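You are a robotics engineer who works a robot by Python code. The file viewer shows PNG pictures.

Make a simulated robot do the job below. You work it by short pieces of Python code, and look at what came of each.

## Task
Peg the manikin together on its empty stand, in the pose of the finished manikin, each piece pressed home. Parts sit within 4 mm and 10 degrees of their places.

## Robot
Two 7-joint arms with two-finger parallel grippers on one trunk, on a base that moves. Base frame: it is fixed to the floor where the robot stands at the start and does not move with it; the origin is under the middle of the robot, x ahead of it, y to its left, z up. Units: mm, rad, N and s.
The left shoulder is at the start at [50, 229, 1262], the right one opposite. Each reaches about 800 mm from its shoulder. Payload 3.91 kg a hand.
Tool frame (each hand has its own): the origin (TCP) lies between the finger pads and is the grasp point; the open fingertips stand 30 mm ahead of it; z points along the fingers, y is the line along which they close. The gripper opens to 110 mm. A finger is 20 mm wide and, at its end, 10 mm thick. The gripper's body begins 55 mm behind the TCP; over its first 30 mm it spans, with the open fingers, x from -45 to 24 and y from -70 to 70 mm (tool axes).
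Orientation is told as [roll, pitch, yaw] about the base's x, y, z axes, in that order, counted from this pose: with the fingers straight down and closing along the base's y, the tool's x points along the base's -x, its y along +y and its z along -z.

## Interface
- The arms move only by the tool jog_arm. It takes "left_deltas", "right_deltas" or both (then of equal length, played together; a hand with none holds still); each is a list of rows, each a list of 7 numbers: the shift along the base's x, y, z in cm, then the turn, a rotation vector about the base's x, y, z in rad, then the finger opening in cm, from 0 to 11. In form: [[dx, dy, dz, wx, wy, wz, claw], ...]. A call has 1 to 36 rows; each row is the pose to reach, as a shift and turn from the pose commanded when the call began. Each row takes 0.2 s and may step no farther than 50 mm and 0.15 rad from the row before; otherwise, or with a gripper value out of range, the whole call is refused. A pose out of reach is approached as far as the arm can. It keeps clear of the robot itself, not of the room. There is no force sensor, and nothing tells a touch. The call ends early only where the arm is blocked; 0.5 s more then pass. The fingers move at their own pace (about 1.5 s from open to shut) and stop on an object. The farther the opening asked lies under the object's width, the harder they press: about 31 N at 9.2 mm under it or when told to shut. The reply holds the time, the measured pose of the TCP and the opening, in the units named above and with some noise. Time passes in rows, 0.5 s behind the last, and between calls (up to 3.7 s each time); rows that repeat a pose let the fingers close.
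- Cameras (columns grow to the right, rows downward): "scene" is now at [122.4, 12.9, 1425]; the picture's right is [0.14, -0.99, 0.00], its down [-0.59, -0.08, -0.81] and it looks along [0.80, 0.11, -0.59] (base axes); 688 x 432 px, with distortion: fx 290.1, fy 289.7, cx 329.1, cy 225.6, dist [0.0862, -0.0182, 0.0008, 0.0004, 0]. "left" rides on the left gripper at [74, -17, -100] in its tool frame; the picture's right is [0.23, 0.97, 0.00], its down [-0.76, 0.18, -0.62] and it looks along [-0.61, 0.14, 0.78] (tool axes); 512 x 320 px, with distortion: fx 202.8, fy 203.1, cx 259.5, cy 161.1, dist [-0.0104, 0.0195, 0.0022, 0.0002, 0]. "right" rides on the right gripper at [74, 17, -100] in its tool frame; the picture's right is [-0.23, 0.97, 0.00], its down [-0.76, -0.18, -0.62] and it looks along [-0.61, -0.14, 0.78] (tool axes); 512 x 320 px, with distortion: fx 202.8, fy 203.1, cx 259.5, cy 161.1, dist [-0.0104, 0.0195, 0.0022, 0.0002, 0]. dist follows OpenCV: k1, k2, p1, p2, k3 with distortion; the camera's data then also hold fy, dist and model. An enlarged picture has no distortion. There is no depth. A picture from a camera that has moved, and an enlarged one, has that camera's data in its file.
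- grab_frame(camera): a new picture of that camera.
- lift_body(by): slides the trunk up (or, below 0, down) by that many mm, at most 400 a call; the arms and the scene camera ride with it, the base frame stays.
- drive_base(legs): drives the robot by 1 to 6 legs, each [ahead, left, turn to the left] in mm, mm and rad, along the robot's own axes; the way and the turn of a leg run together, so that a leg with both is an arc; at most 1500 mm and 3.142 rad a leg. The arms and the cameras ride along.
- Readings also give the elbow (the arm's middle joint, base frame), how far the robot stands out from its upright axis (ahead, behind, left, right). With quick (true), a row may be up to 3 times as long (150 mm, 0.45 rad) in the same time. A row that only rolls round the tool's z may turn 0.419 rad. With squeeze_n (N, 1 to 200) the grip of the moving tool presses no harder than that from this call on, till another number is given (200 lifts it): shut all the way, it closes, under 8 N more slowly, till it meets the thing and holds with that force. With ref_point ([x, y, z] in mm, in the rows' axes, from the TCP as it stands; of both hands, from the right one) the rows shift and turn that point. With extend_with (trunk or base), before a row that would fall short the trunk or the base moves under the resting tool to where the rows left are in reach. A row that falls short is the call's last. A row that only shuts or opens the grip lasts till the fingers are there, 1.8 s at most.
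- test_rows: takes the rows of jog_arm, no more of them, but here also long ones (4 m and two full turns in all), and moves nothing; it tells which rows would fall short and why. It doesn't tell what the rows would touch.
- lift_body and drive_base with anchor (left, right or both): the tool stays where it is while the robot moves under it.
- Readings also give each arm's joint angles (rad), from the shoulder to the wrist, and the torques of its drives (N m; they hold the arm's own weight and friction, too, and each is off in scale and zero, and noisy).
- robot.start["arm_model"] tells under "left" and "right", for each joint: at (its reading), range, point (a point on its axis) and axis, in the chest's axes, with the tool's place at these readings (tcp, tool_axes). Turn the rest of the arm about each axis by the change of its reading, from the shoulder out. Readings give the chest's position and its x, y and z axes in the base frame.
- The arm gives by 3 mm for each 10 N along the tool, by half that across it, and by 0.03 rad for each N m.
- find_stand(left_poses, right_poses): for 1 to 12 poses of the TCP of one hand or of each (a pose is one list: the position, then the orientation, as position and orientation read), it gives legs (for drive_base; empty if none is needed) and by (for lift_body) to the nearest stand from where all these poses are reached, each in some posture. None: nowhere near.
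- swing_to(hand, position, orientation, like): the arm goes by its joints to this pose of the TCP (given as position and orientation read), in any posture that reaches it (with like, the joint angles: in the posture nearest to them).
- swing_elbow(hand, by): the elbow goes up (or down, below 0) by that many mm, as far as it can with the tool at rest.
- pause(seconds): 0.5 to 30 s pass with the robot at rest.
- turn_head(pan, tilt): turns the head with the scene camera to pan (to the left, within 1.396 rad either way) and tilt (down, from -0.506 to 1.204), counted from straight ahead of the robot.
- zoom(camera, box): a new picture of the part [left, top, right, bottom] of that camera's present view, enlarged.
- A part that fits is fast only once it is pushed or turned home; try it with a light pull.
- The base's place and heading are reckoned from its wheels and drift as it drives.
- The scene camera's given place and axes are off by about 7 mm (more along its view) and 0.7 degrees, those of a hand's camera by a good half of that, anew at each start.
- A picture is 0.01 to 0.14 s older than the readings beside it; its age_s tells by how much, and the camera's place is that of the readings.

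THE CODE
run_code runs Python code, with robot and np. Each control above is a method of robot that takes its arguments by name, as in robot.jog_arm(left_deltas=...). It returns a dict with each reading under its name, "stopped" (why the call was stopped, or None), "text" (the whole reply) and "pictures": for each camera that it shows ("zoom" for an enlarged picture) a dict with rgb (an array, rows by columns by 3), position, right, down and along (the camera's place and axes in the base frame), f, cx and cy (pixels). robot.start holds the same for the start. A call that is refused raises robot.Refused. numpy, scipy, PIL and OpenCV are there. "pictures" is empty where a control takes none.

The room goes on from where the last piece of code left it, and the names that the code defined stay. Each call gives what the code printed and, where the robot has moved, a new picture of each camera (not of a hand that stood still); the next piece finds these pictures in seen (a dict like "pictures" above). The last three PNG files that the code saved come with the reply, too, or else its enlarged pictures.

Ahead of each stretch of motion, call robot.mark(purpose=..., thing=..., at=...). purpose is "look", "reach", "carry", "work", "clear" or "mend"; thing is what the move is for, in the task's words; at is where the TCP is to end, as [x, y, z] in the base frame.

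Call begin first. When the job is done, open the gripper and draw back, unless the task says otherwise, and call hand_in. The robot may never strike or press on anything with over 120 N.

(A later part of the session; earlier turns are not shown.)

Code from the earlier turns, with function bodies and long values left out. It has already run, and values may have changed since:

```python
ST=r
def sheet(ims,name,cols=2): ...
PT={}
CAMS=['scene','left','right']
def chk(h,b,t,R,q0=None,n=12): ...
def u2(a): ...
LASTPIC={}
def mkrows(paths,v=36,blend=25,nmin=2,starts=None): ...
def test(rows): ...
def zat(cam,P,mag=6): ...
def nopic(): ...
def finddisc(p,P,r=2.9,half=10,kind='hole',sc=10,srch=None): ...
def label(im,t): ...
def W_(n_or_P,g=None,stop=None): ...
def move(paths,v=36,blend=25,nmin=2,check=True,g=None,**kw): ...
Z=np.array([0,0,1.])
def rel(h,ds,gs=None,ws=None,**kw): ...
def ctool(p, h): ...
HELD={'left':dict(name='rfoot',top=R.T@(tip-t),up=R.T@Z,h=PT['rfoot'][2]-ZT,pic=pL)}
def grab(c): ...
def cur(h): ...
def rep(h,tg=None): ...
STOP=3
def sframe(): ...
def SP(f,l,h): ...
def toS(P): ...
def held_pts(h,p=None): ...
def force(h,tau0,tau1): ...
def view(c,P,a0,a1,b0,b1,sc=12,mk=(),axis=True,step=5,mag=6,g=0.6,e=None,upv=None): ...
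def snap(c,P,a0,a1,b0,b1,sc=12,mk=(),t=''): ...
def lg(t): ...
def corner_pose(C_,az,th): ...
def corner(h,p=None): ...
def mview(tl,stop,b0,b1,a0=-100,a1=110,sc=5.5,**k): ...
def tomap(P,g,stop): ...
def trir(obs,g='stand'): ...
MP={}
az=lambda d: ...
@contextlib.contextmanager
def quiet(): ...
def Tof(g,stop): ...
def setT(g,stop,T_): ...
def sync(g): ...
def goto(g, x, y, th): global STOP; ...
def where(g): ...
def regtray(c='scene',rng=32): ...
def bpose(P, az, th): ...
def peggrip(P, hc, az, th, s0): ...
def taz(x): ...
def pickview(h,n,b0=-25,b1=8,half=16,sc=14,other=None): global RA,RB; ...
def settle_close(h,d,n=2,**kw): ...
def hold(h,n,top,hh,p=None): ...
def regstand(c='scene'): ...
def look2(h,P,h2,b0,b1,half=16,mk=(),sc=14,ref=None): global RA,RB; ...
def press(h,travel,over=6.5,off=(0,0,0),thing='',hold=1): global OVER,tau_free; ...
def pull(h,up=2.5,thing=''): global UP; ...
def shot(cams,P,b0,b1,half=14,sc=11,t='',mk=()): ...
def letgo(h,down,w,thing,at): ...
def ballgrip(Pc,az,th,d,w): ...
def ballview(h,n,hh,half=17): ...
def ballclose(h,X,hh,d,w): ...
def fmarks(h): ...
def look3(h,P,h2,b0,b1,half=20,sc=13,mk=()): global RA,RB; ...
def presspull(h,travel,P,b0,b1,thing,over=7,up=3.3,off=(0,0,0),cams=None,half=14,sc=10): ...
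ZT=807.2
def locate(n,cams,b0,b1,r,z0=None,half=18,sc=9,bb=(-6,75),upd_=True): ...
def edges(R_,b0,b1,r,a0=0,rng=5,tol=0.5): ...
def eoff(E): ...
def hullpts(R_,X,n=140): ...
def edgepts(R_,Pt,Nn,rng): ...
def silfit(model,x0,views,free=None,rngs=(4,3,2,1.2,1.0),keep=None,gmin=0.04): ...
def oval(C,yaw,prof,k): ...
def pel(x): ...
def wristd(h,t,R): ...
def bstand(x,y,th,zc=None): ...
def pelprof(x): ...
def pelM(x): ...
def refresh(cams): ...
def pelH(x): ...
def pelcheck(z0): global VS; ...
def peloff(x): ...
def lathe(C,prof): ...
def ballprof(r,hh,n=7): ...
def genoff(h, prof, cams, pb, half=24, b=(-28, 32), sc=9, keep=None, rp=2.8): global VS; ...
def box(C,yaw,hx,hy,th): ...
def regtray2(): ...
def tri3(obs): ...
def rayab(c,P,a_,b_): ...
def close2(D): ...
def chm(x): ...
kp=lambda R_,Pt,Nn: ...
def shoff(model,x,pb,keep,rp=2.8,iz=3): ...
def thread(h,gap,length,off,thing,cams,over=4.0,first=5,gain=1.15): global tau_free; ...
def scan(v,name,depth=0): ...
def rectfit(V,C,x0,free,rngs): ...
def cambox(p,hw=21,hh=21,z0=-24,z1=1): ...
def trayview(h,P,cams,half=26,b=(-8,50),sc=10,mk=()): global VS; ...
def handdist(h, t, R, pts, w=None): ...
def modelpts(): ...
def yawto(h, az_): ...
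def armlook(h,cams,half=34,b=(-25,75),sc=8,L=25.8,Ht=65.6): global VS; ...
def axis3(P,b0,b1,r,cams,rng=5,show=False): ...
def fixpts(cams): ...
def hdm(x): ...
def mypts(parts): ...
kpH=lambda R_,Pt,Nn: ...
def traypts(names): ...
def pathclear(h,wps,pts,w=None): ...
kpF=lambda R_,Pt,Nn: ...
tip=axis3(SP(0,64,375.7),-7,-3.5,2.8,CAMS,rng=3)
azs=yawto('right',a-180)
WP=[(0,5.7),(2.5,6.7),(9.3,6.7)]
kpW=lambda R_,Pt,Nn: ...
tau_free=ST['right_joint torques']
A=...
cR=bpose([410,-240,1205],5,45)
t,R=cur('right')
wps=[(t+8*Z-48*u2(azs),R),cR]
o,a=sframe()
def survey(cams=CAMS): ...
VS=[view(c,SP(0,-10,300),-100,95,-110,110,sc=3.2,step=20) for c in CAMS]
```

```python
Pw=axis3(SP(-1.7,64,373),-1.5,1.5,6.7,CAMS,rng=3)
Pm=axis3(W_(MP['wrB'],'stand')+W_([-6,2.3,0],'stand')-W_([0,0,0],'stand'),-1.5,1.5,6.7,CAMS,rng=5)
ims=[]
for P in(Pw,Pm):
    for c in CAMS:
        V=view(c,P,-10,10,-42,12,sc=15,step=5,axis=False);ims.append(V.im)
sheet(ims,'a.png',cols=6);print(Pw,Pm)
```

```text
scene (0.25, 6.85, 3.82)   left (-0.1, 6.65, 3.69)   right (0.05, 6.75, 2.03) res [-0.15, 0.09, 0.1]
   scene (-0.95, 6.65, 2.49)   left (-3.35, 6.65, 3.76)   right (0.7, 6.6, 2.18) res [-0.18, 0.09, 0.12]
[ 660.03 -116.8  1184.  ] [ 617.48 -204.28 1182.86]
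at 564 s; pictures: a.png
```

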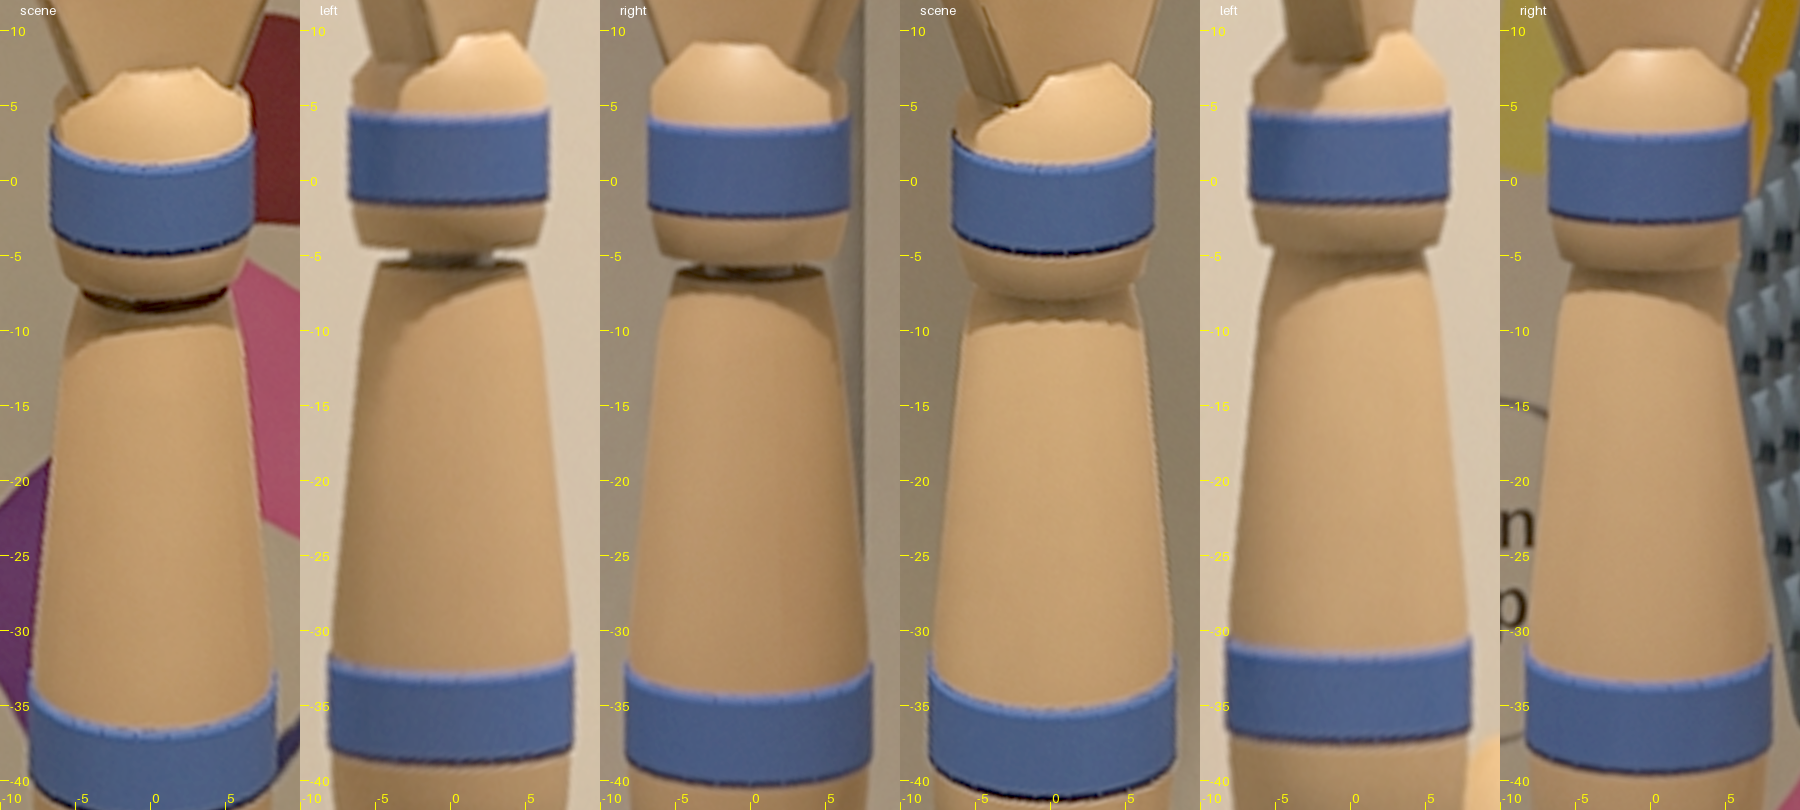

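```python
tip=Pw*[1,1,0]+SP(0,0,375.6)[2]*Z
Pb_=tip-7.3*Z
azs=a-180;tH,RH=ballgrip(Pb_+21*Z,azs,45,8,8.5)
wps=[(tH+10*Z-45*u2(azs),RH,30),(tH+2*Z,RH,30)];print(pathclear('right',wps,modelpts()))
robot.mark(purpose='mend',thing='blue hand, which stands 1 mm proud',at=tH.tolist())
move({'right':wps},v=24)
def standview(h,P,cams,half=22,b=(-14,42),sc=12):
    global VS
    refresh(cams);t,R=ctool(LASTPIC[h],h);print('point in tool',R.T@(P-t),'corner rel. point',corner(h)-P)
    VS=[view(c,P,-half,half,*b,sc=sc,mk=[P]+fmarks(h)) for c in cams];sheet([V.im for V in VS],'a.png',cols=len(VS))
standview('right',Pb_,['right','left'])
print(edges(VS[0],2.5,6,6.7,rng=4),edges(VS[1],3.5,7,6.7,rng=4))
```

```text
('finger-', 56.0)
right t [ 647.6  -109.61 1217.54] rpy [ -0.03 -44.53 -29.86] w 29.4 q [ 1.79  0.65 -1.29  1.86  1.08 -1.74  1.26] | read-cam [-0.01  1.03 -1.08] | err [ 0.32 -0.15 -1.16] [0.22 0.42 0.07] deg
point in tool [16.59 -0.03 37.33] corner rel. point [-0.37  0.25  9.85]
(0.1, 6.8, 4.7) (0.5, 6.55, 4.93)
at 567 s; pictures: scene, right, a.png
```

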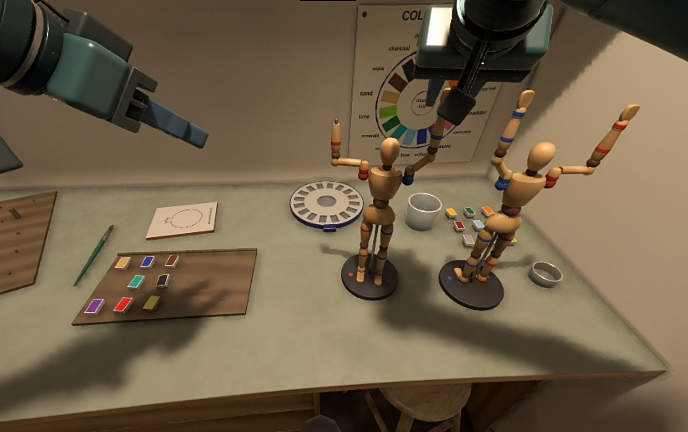

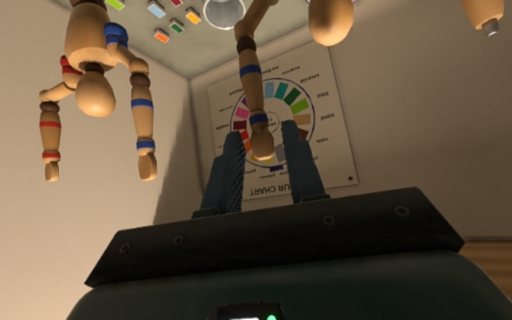

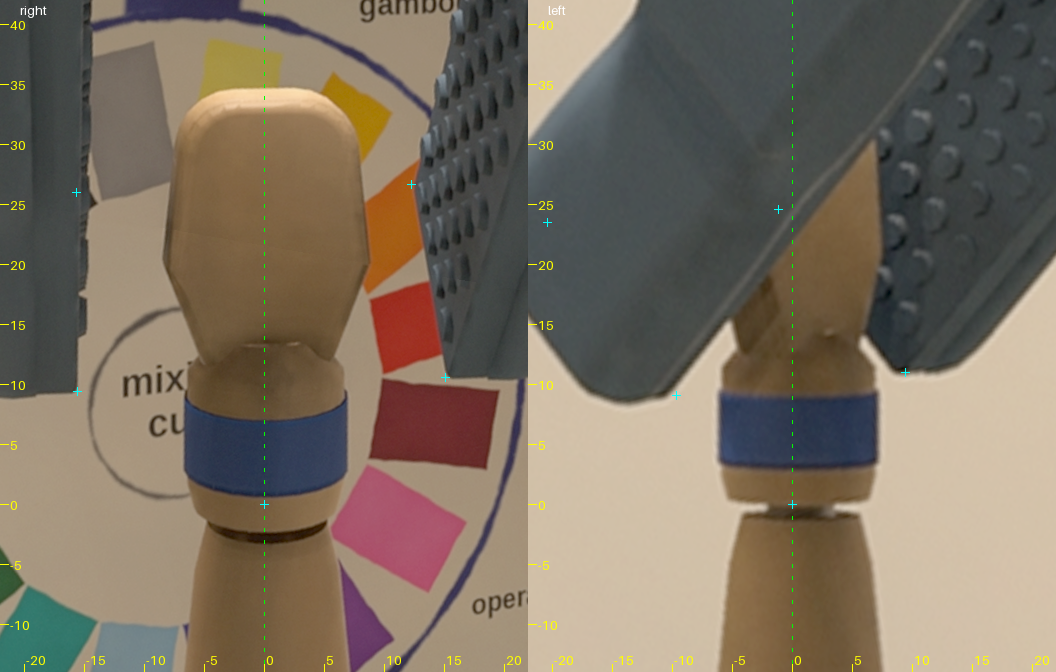

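```python
rel('right',[0*Z],gs=[0]);print(ST['right_width'])
refresh(['right']);hold('right','bhand',Pb_+34.8*Z,34.8);HELD['right']['top'][1]=0
robot.mark(purpose='mend',thing='blue hand lifted clear to be pressed home again',at=(cur('right')[0]+10*Z).tolist())
rel('right',[k*Z for k in(3,7,11,12.5,12.5,10.5,10.5)])
off=genoff('right',WP,['right','left','scene'],(-7.5,-4),half=18,b=(-22,46),sc=14,keep=kpW)
```

```text
15.6
held bhand [-7.99 -0.16 12.73] [-0.7  -0.   -0.71]
held bottom rel tip [-0.14 -0.55  6.08]
right part 0.73 z 6.0 peg (0.85, 2.9, 2.12)
left part 0.58 z 6.1 peg (0.7, 2.75, 2.76)
scene part -0.61 z 7.1 peg (0.25, 2.95, 2.51)
off [0.08 0.55 0.  ] [-0.36, -0.04, 0.39]
at 569 s; pictures: scene, right, a.png
```

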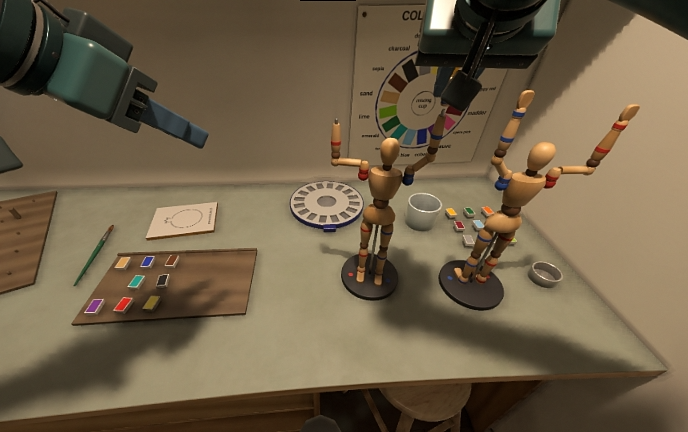

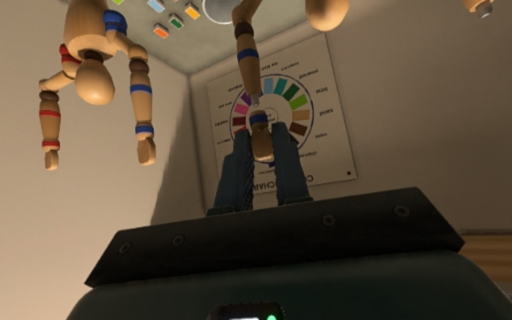

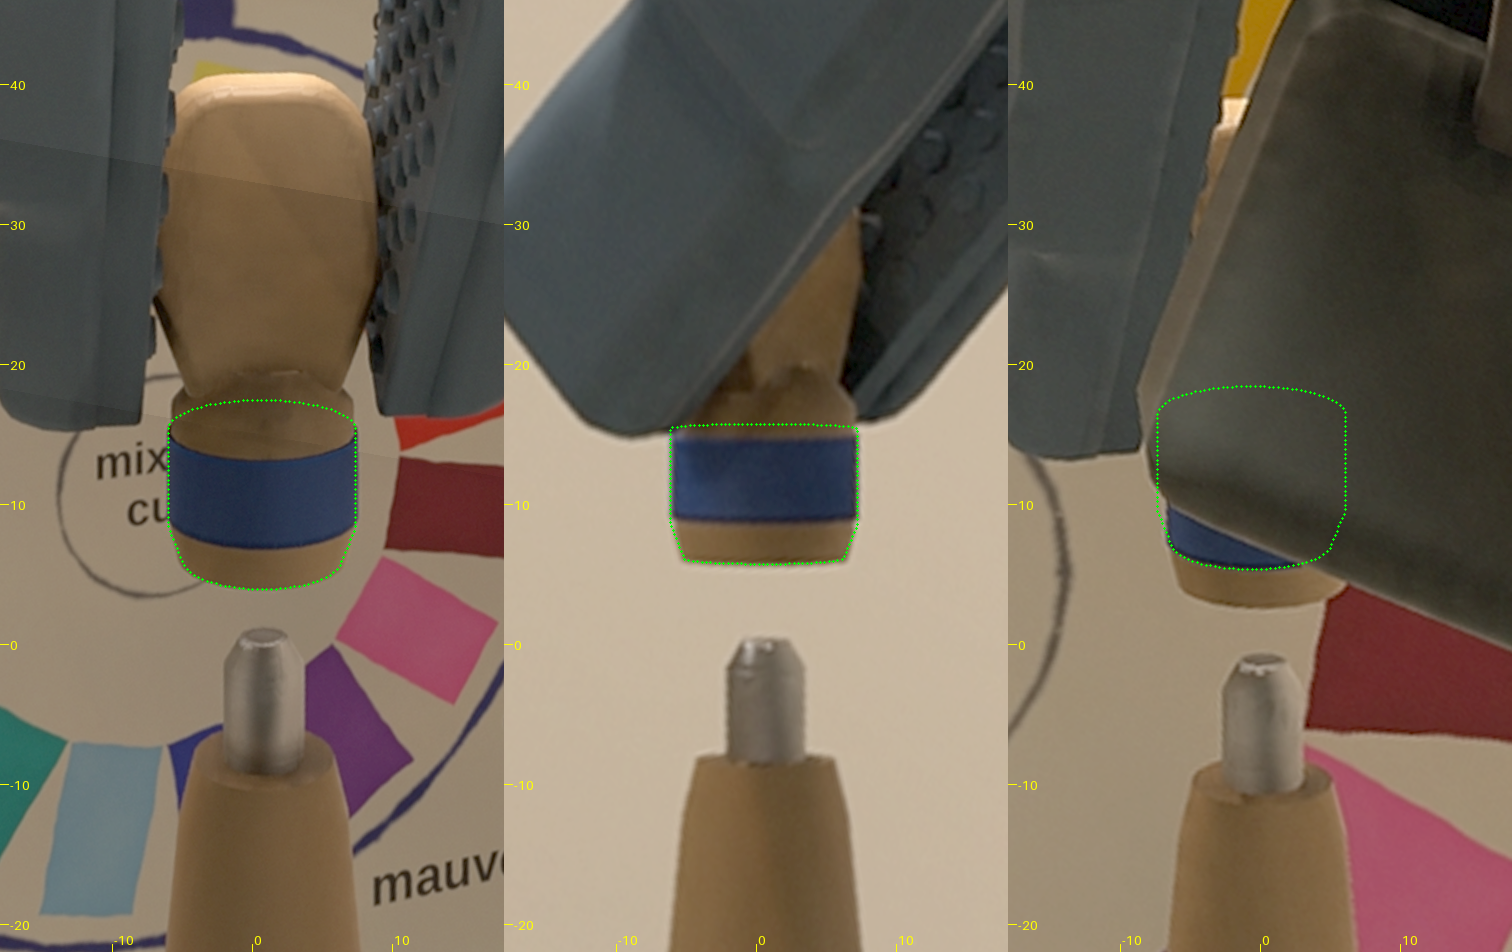

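```python
presspull('right',14.0,tip,-22,32,'blue hand',over=6,up=0.6,off=np.zeros(3),cams=['left','right'],half=18,sc=12)
```

```text
pressed F [-2.47 -3.4  10.22]
pressed right held top, bottom in stand frame [ -1.62  65.26 402.05] [ -2.13  65.18 367.26]
pulled F [-3.75 -1.7   0.58]
pulled right held top, bottom in stand frame [ -2.01  63.37 402.04] [ -2.24  63.4  367.24]
at 572 s; pictures: scene, right, a.png
```

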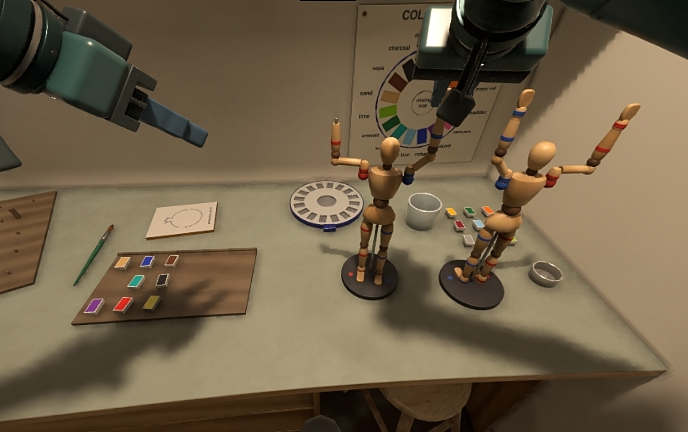

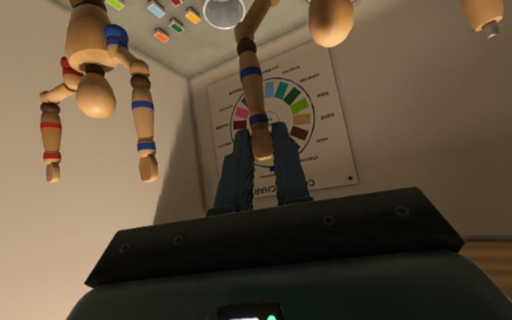

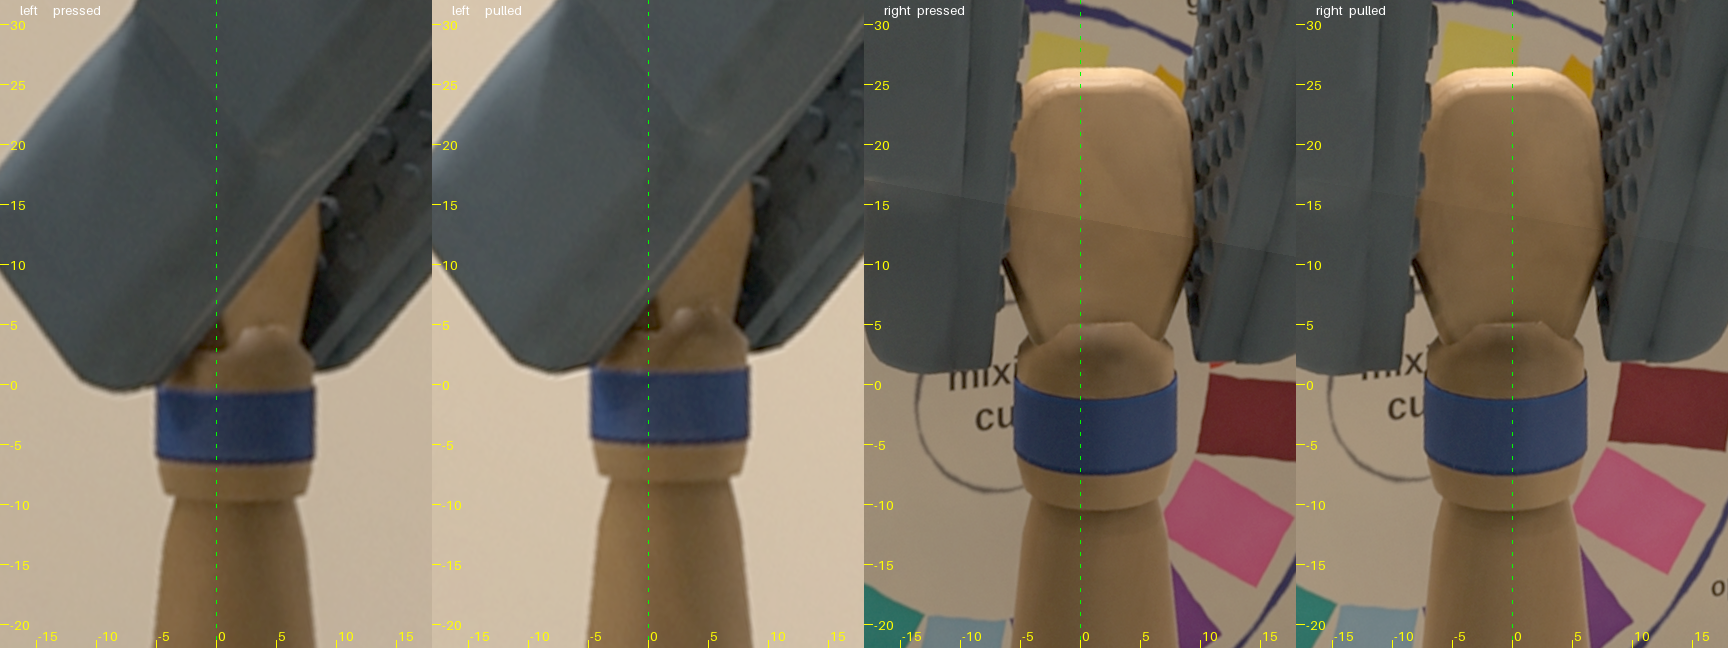

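```python
robot.mark(purpose='clear',thing='blue hand',at=cR[0].tolist())
rel('right',[0*Z],gs=[30])
sheet(shot(['left','right'],tip,-22,32,half=18,sc=12,t='let go'),'a.png')
```

```text
let go right held top, bottom in stand frame [ -0.79  62.41 402.29] [ -1.02  62.48 367.49]
at 573 s; pictures: scene, right, a.png
```

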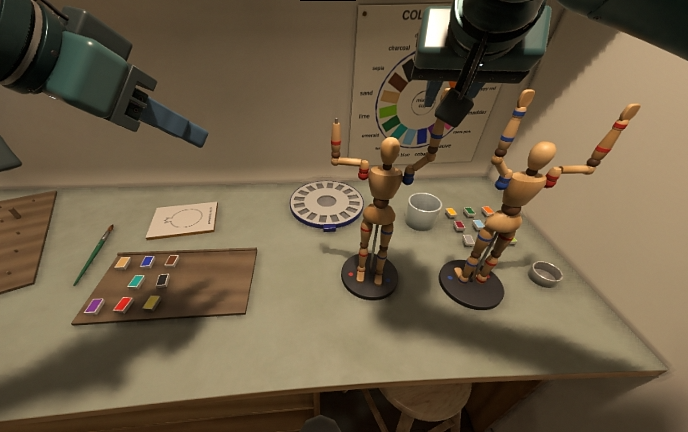

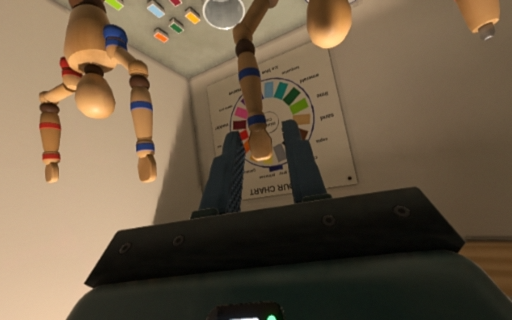

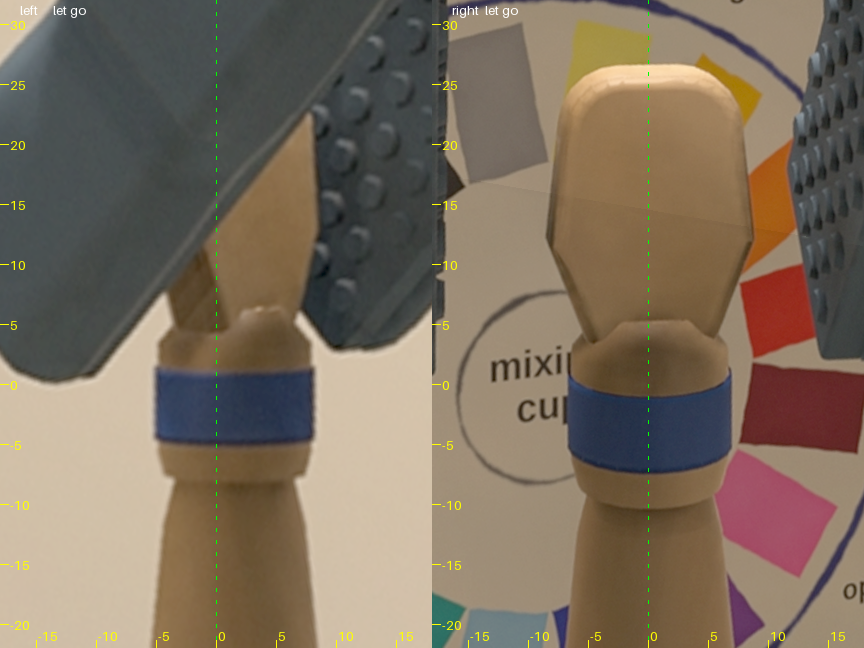

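```python
HELD.pop('right')
t,R=cur('right')
move({'right':[(t+8*Z-48*u2(azs),R),cR]},v=30)
regstand();o,a=sframe();refresh(CAMS)
JT={'wrB':(63.8,367.3),'elB':(63.8,316),'shB':(37.6,263.4),'neck':(0,279.5),'shR':(-37.6,263.4),'elR':(-87.7,291.5)}
def joints(JT,cams,name,half=11,hb=13,sc=13):
    ims=[]
    for c in cams:
        for n,(l,hh) in JT.items():
            V=view(c,SP(-1,l,hh),-half,half,-hb,hb,sc=sc,step=5,axis=False,g=.5);ims.append(label(V.im,'                 '+n))
    sheet(ims,name,cols=len(JT))
joints(JT,CAMS,'a.png')
```

```text
right t [ 512.17 -150.71 1204.69] rpy [ -0.03 -45.   -14.1 ] w 30.6 q [ 1.72  1.2  -1.1   2.33  1.36 -1.58  1.01] | read-cam [-1.13  1.23  0.03] | err [ 1.58 -3.59 -0.31] [-0.02  0.01 -0.1 ] deg
drift [-180.2  -120.07] -14.960351826822299
dot gap 84.0570958733081 robot in map [327.49 199.13  -0.07]
at 575 s; pictures: scene, right, a.png
```

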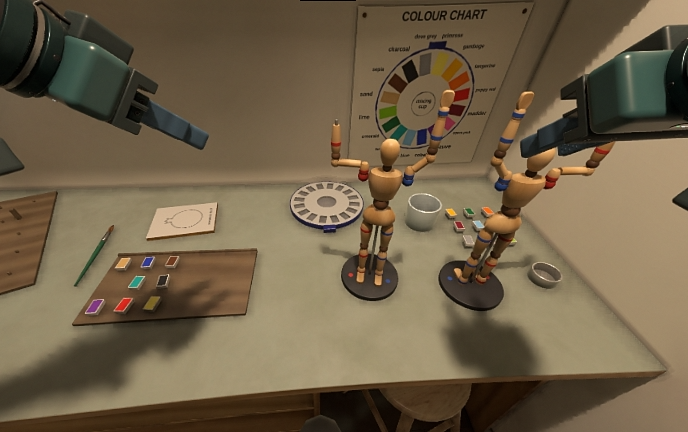

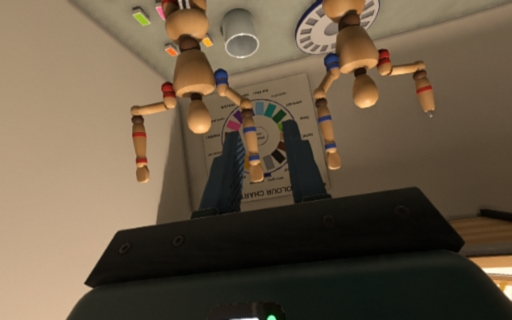

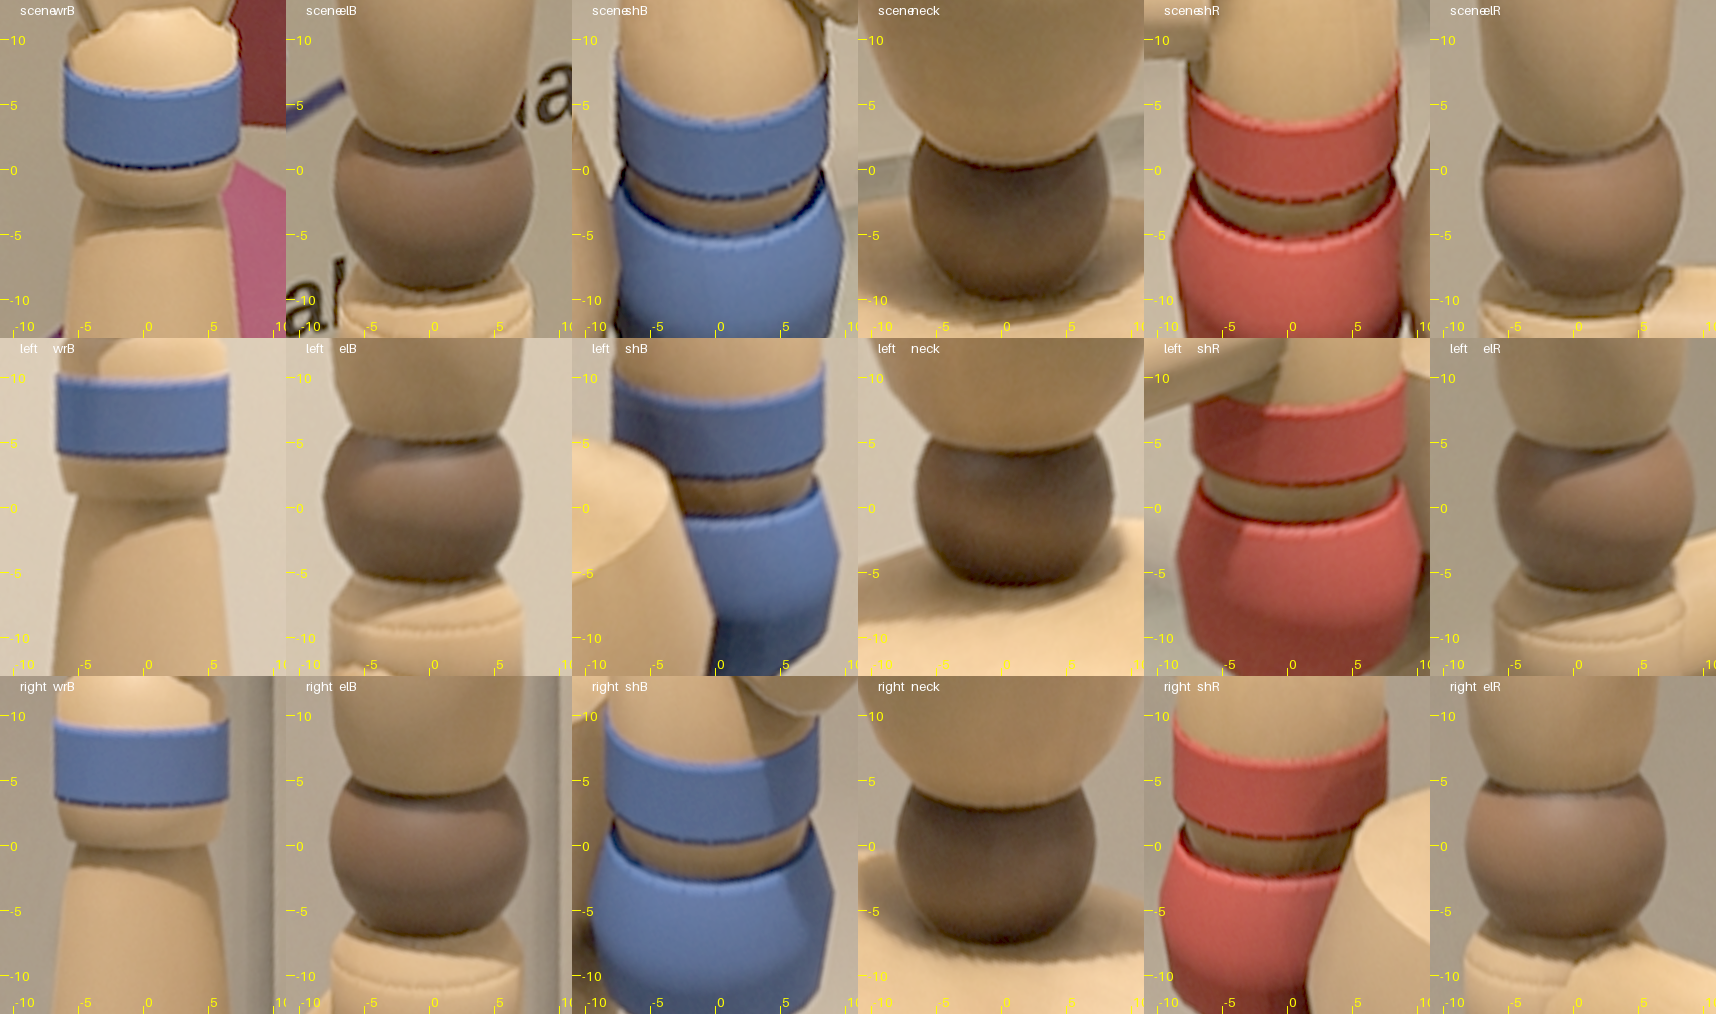

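```python
Q={h:np.array(ST[h+'_joint angles']) for h in('left','right')}
t,R=ballgrip(PT['rhand']*[1,1,0]+(ZT+21)*Z,22.7,45,8,8.5)
for y in(740,800,860): chk('left',(395,y,-0.02,1185),t,R)
t,R=ballgrip(SP(0,-88,343+21+14),a-180,45,8,8.5);chk('left',(*ST['robot x, y, heading'],1185),t,R)
for n,k in(('m_red','red'),('m_blue','blue')):
    P=W_(PT[n],'stand');X,s,im=finddisc(zat('scene',P),P,r=5.05,half=16,kind=k);print(n,tomap(X,'stand',STOP)-PT[n],s)
nopic()
```

```text
left err 0.0 0.000 q [ 0.75  0.52 -1.1   1.61  0.12 -1.41  1.39] margin 0.60 sh-wr 452 elbow [ 649. 1103.  989.] wrist [840. 871. 979.]
left err 0.0 0.000 q [ 0.8   0.37 -1.16  1.53  0.08 -1.48  1.44] margin 0.53 sh-wr 469 elbow [ 669. 1118.  984.] wrist [840. 871. 979.]
left err 0.0 0.000 q [ 0.84  0.21 -1.21  1.4   0.06 -1.52  1.48] margin 0.49 sh-wr 492 elbow [ 684. 1128.  986.] wrist [840. 871. 979.]
left err 0.0 0.000 q [ 1.82  0.28 -1.4   1.58  1.12 -1.45  1.1 ] margin 0.55 sh-wr 457 elbow [ 622.  382. 1265.] wrist [ 608.   91. 1340.]
m_red [-1.32  1.31 -0.  ] 0.4366848
m_blue [-1.67  1.73 -0.  ] 0.79139155
at 575 s; pictures: dummy.png
```

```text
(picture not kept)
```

```python
robot.mark(purpose='reach',thing='red hand on the tray',at=W_('rhand').tolist())
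goto('tray',385,780,-0.03)
regtray2()
PT['rhand'][:2]=[978.1,928.7];PT['rhand'][2]=ZT+34.8;Ph=W_('rhand')*[1,1,0]+ZT*Z
VS=[view(c,Ph,-16,16,-8,48,sc=10,step=10,mk=[W_('rhand')]) for c in CAMS]
sheet([V.im for V in VS]+[view('scene',Ph+34*Z,-20,20,-40,16,sc=10,e=[0,-1,0],upv=[1,0,0]).im],'a.png',cols=4);print(taz(22.7))
```

```text
base [395.0, 744.3, -0.255] dt 5.5
(np.float64(0.07876099684752562), [6, -15, -1])
rect [  5.94 -15.35   8.05 190.14 179.48] mad 0.1
drift [  61.06 -192.51] -14.630772655199536
robot in map [377.2  766.22   0.  ]
8.069227344800463
at 580 s; pictures: scene, right, left, a.png
```

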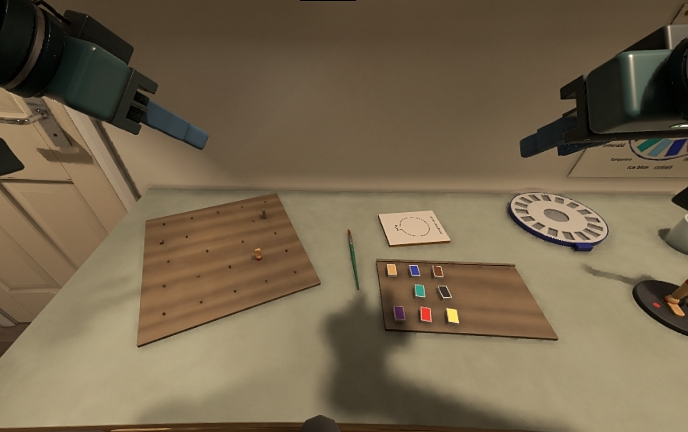

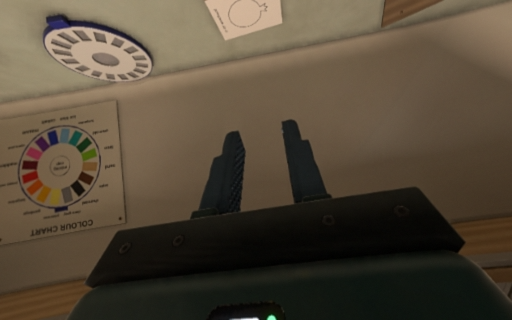

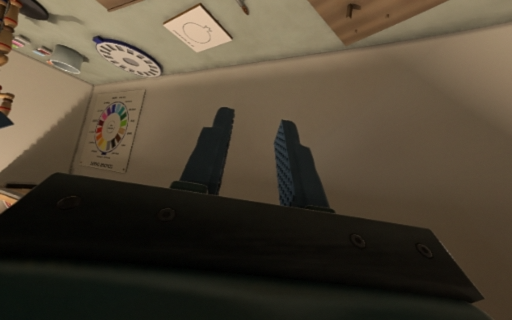

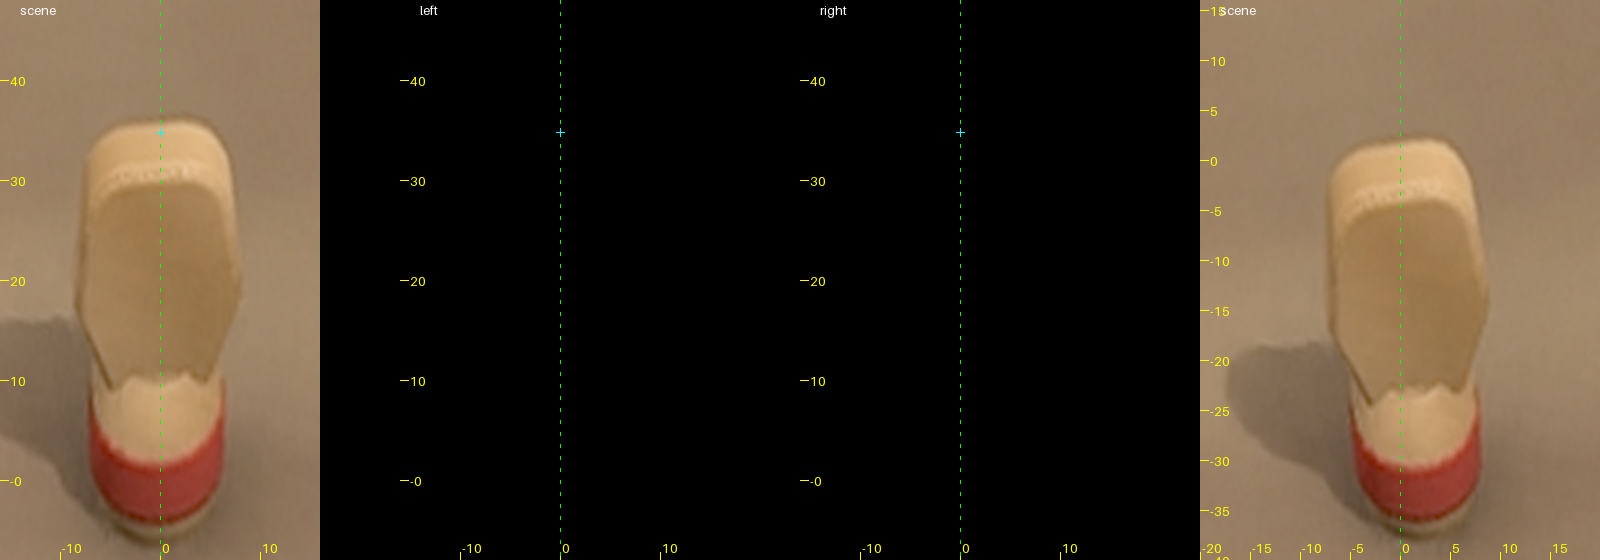

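```python
import inspect
print(Ph, W_('rhand'), ZT, cur('left'))
azH=taz(22.7); tH,RH=ballgrip(Ph+21*Z,azH,45,8,8.5)
print(tH,azH)
rows=mkrows({'left':[(tH+55*Z-30*u2(azH),RH,30),(tH+4.5*Z,RH,30)]},36,25,2)
print(test(rows))
grab('scene')
V=view('scene',Ph,-40,40,-15,55,sc=8,mk=[Ph,Ph+34.8*Z]);sheet([V.im],'a.png',cols=1)
```

```text
[1017.46  749.73  807.2 ] [1017.46  749.73  842.  ] 807.2 (array([ 865.56,  799.22, 1205.17]), array([[-0.45,  0.76,  0.46],
       [ 0.54,  0.65, -0.54],
       [-0.71,  0.  , -0.7 ]]))
[1002.9   747.67  844.6 ] 8.069227344800463
every row is in reach
at 580 s; pictures: scene, a.png
```

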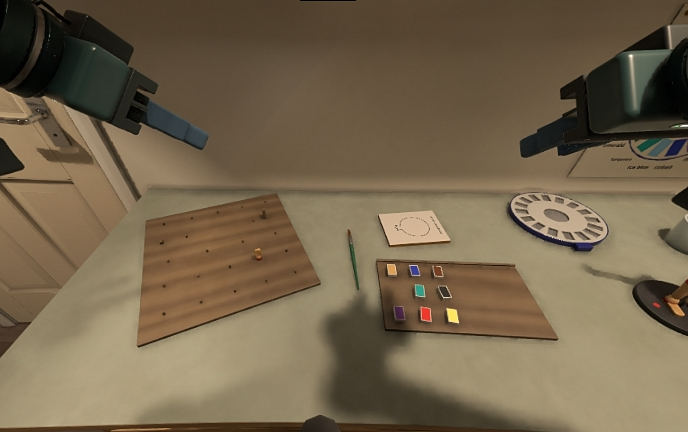

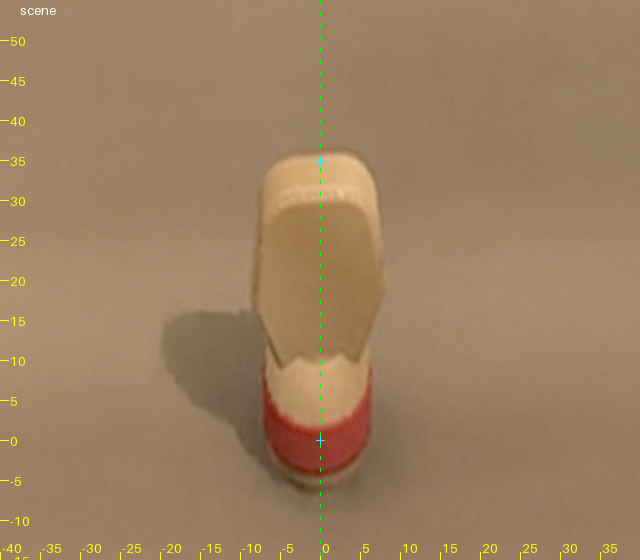

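```python
r=robot.zoom(camera='scene',box=[135,185,325,350])
r=robot.zoom(camera='scene',box=[240,195,290,235])
print(PT.keys())
```

```text
dict_keys(['ballL', 'ballR', 'bfoot', 'bfore', 'bshin', 'cFL', 'cR', 'chestB', 'chestR', 'kneeA', 'pelvis', 'pin1', 'pin2', 'pin3', 'pin4', 'pin5', 'rarm', 'rfoot', 's0_blue', 's0_pegB', 's0_red', 'waist', 'kneeB', 'ballM', 'rshin', 'rfore', 's0_pegR', 's0_rod', 'm_blue', 'm_red', 'bthigh', 'rthigh', 'chest', 'rsh', 'bsh', 'barm', 'head', 'rhand', 'bhand'])
at 580 s; pictures: 3308_zoom.png, 3309_zoom.png
```

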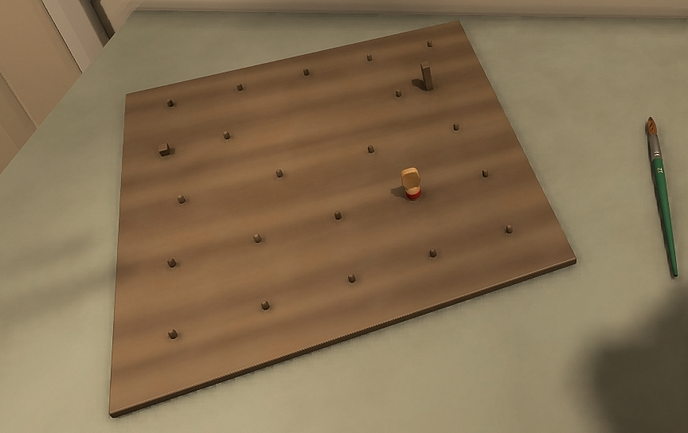

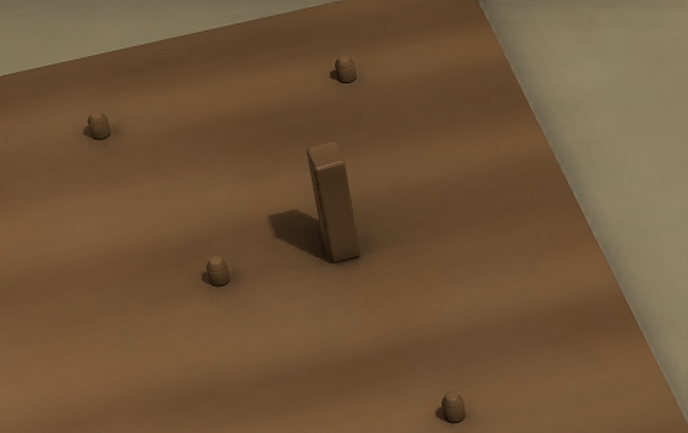

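```python
robot.mark(purpose='reach',thing='red hand',at=tH.tolist())
move({'left':[(tH+55*Z-30*u2(azH),RH,30),(tH+4.5*Z,RH,30)]})
trayview('left',Ph,['left','scene'],half=24,b=(-8,45),sc=14)
print(edges(VS[0],2.5,6,6.7), edges(VS[0],1,4,6.7))
```

```text
left t [1002.64  748.79  848.42] rpy [ -0.12 -44.83   8.12] w 30.3 q [ 0.92  0.43 -1.29  1.48  0.21 -1.38  1.49] | read-cam [-0.68 -0.78  1.57] | err [-0.26  1.12 -0.69] [-0.11  0.16 -0.04] deg
point in tool [18.56 -1.07 39.67] corner rel. point [-0.9   0.98 12.89]
(-0.3, 6.7, 2.72) (-0.3, 6.5, 1.27)
at 584 s; pictures: scene, left, a.png
```

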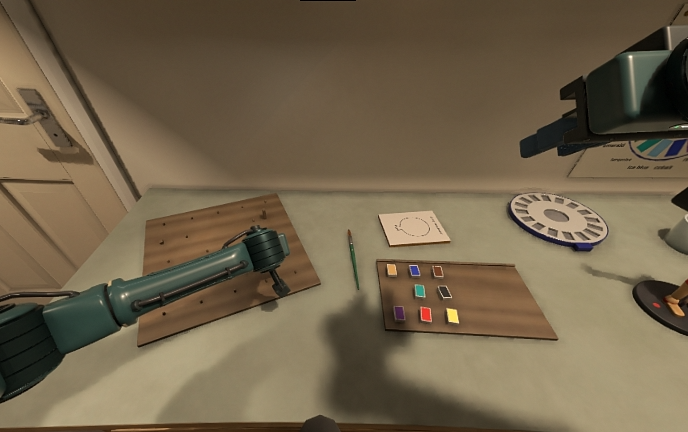

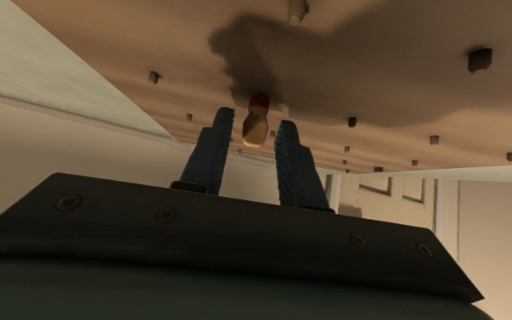

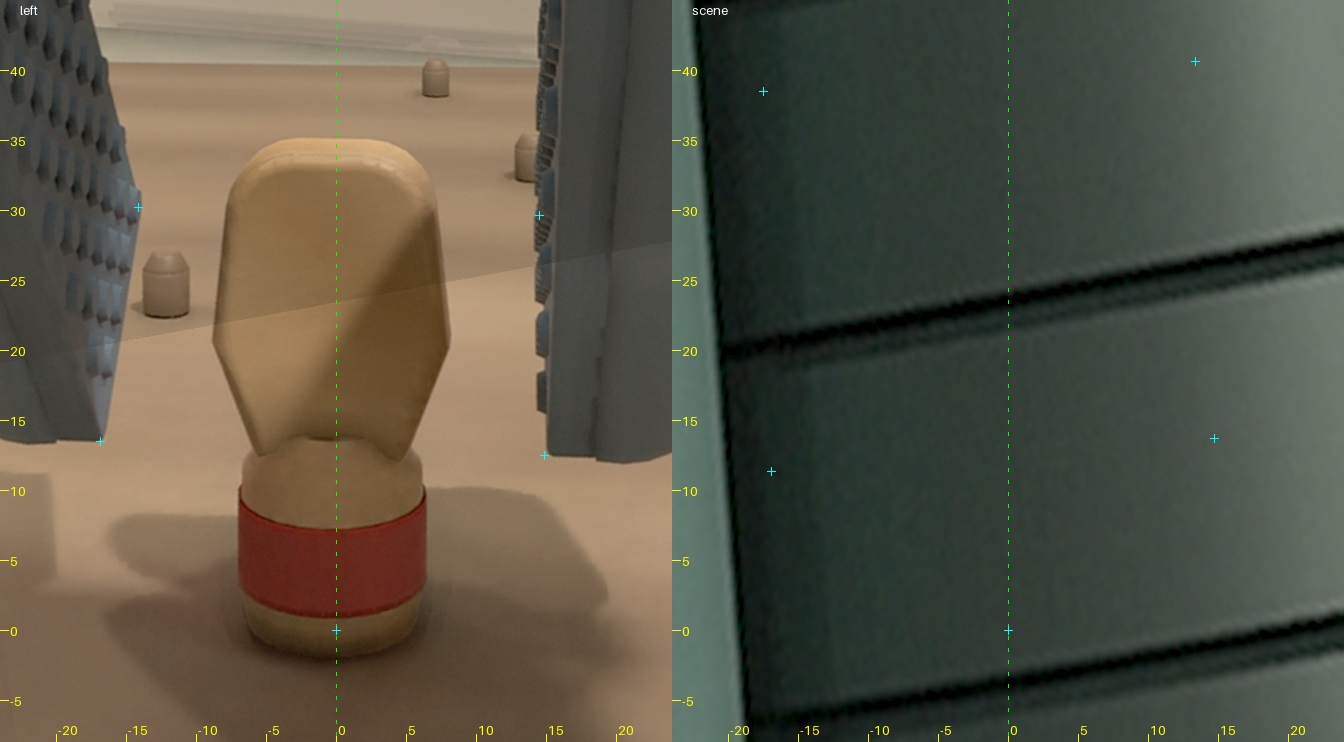

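```python
t,R=cur('left')
d=R@[0,-0.3,0]-3.3*Z
rel('left',[d*.6,d]);rep('left',(tH+1.2*Z,RH))
trayview('left',Ph,['left'],half=24,b=(-8,45),sc=14)
print(edges(VS[0],2.5,6,6.7))
```

```text
left t [1002.99  749.01  845.9 ] rpy [ -0.09 -44.77   8.03] w 30.3 q [ 0.92  0.43 -1.29  1.47  0.21 -1.37  1.49] | read-cam [-0.79 -0.62  0.4 ] | err [0.1  1.34 0.1 ] [-0.1   0.22 -0.11] deg
point in tool [17.02 -1.24 37.64] corner rel. point [-0.57  1.19 10.36]
(-0.35, 6.7, 3.27)
at 584 s; pictures: scene, a.png
```

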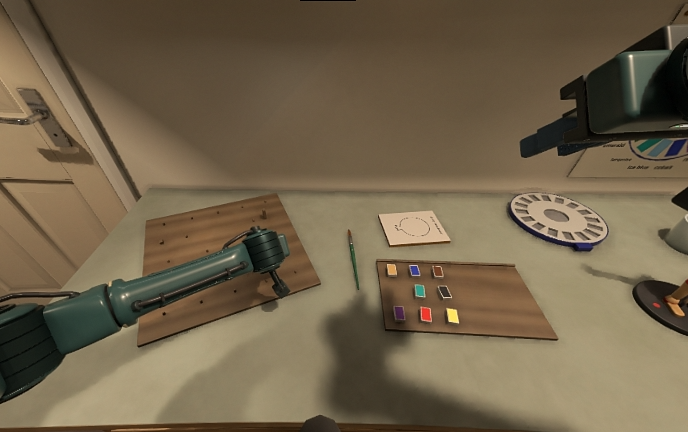

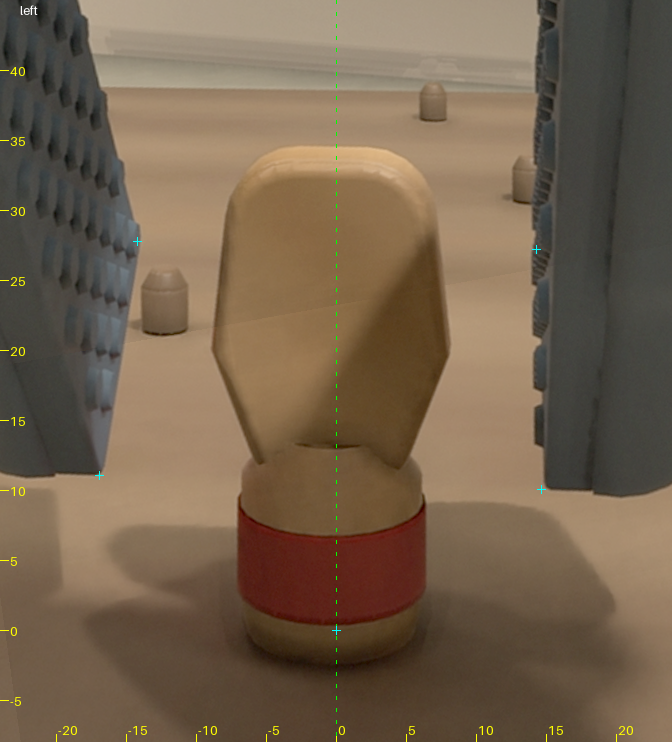

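```python
t,R=cur('left')
close2({'left':R@[0,-1.2,0]-0.3*Z})
trayview('left',Ph,['left'],half=24,b=(-8,45),sc=14)
print(edges(VS[0],2.5,6,6.7))
```

```text
left t [1003.05  748.15  845.04] rpy [ -0.04 -44.79   8.03] w 15.5 q [ 0.92  0.43 -1.29  1.46  0.21 -1.37  1.49] | read-cam [-0.9  -3.1   0.73]
point in tool [16.37 -0.42 37.06] corner rel. point [-0.51  0.36  9.5 ]
(-0.45, 6.75, 2.8)
at 586 s; pictures: scene, left, a.png
```

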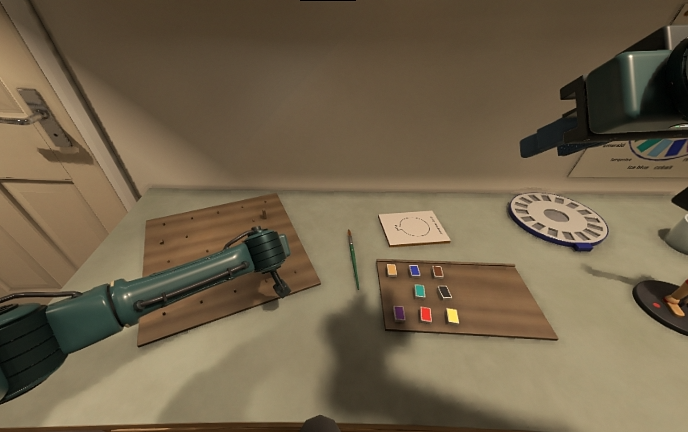

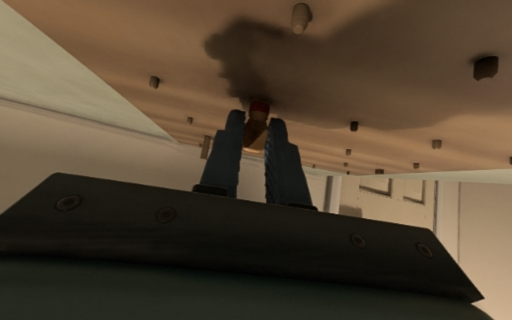

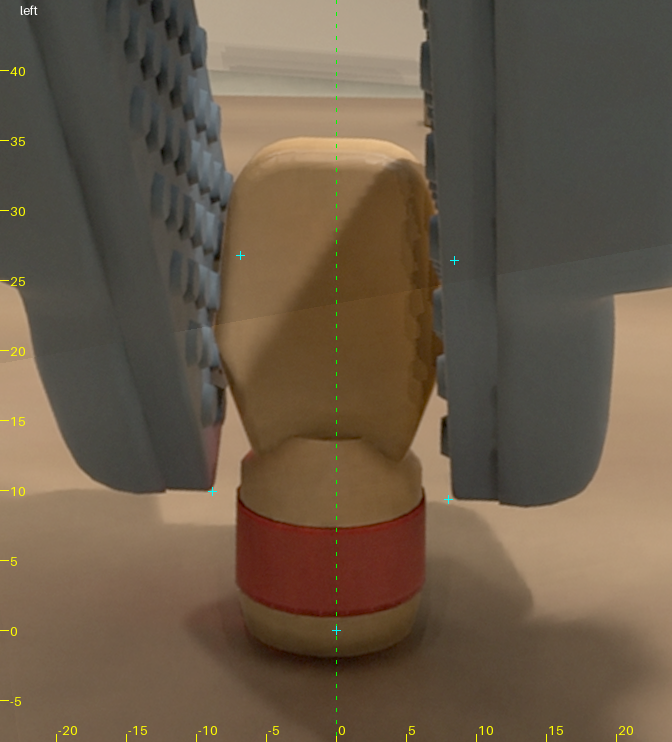

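```python
hold('left','rhand',W_('rhand'),34.8)
HELD['left']['top'][1]=0
t,R=ctool(LASTPIC['left'],'left');HELD['left']['dir']=R.T@u2(taz(22.7))
print(HELD)
t,R=cur('left');tc,Rc=bpose([440,190,1190],-20,45)
robot.mark(purpose='carry',thing='red hand',at=tc.tolist())
move({'left':[(t+70*Z,R,0),(tc,Rc,0)]})
grab('left');tp,bt=held_pts('left')
V=view('left',bt,-24,24,-8,45,sc=14,mk=[bt,tp]+fmarks('left'));sheet([V.im],'a.png',cols=1)
print(ST['left_width'])
```

```text
held rhand [-8.14 -0.44 12.36] [-0.7  -0.   -0.71]
{'left': {'name': 'rhand', 'top': array([-8.14,  0.  , 12.36]), 'up': array([-0.7 , -0.  , -0.71]), 'h': 34.8, 'dir': array([-0.71,  0.  ,  0.7 ])}}
left t [ 868.19  816.37 1192.8 ] rpy [ -0.1  -45.37 -34.59] w 15.5 q [ 1.37  0.96 -0.78  2.26  1.26 -1.61  0.8 ] | read-cam [-0.99 -3.13  0.19] | err [-0.51 -0.9   2.8 ] [-0.27 -0.26 -0.05] deg
15.5
at 589 s; pictures: scene, left, a.png
```

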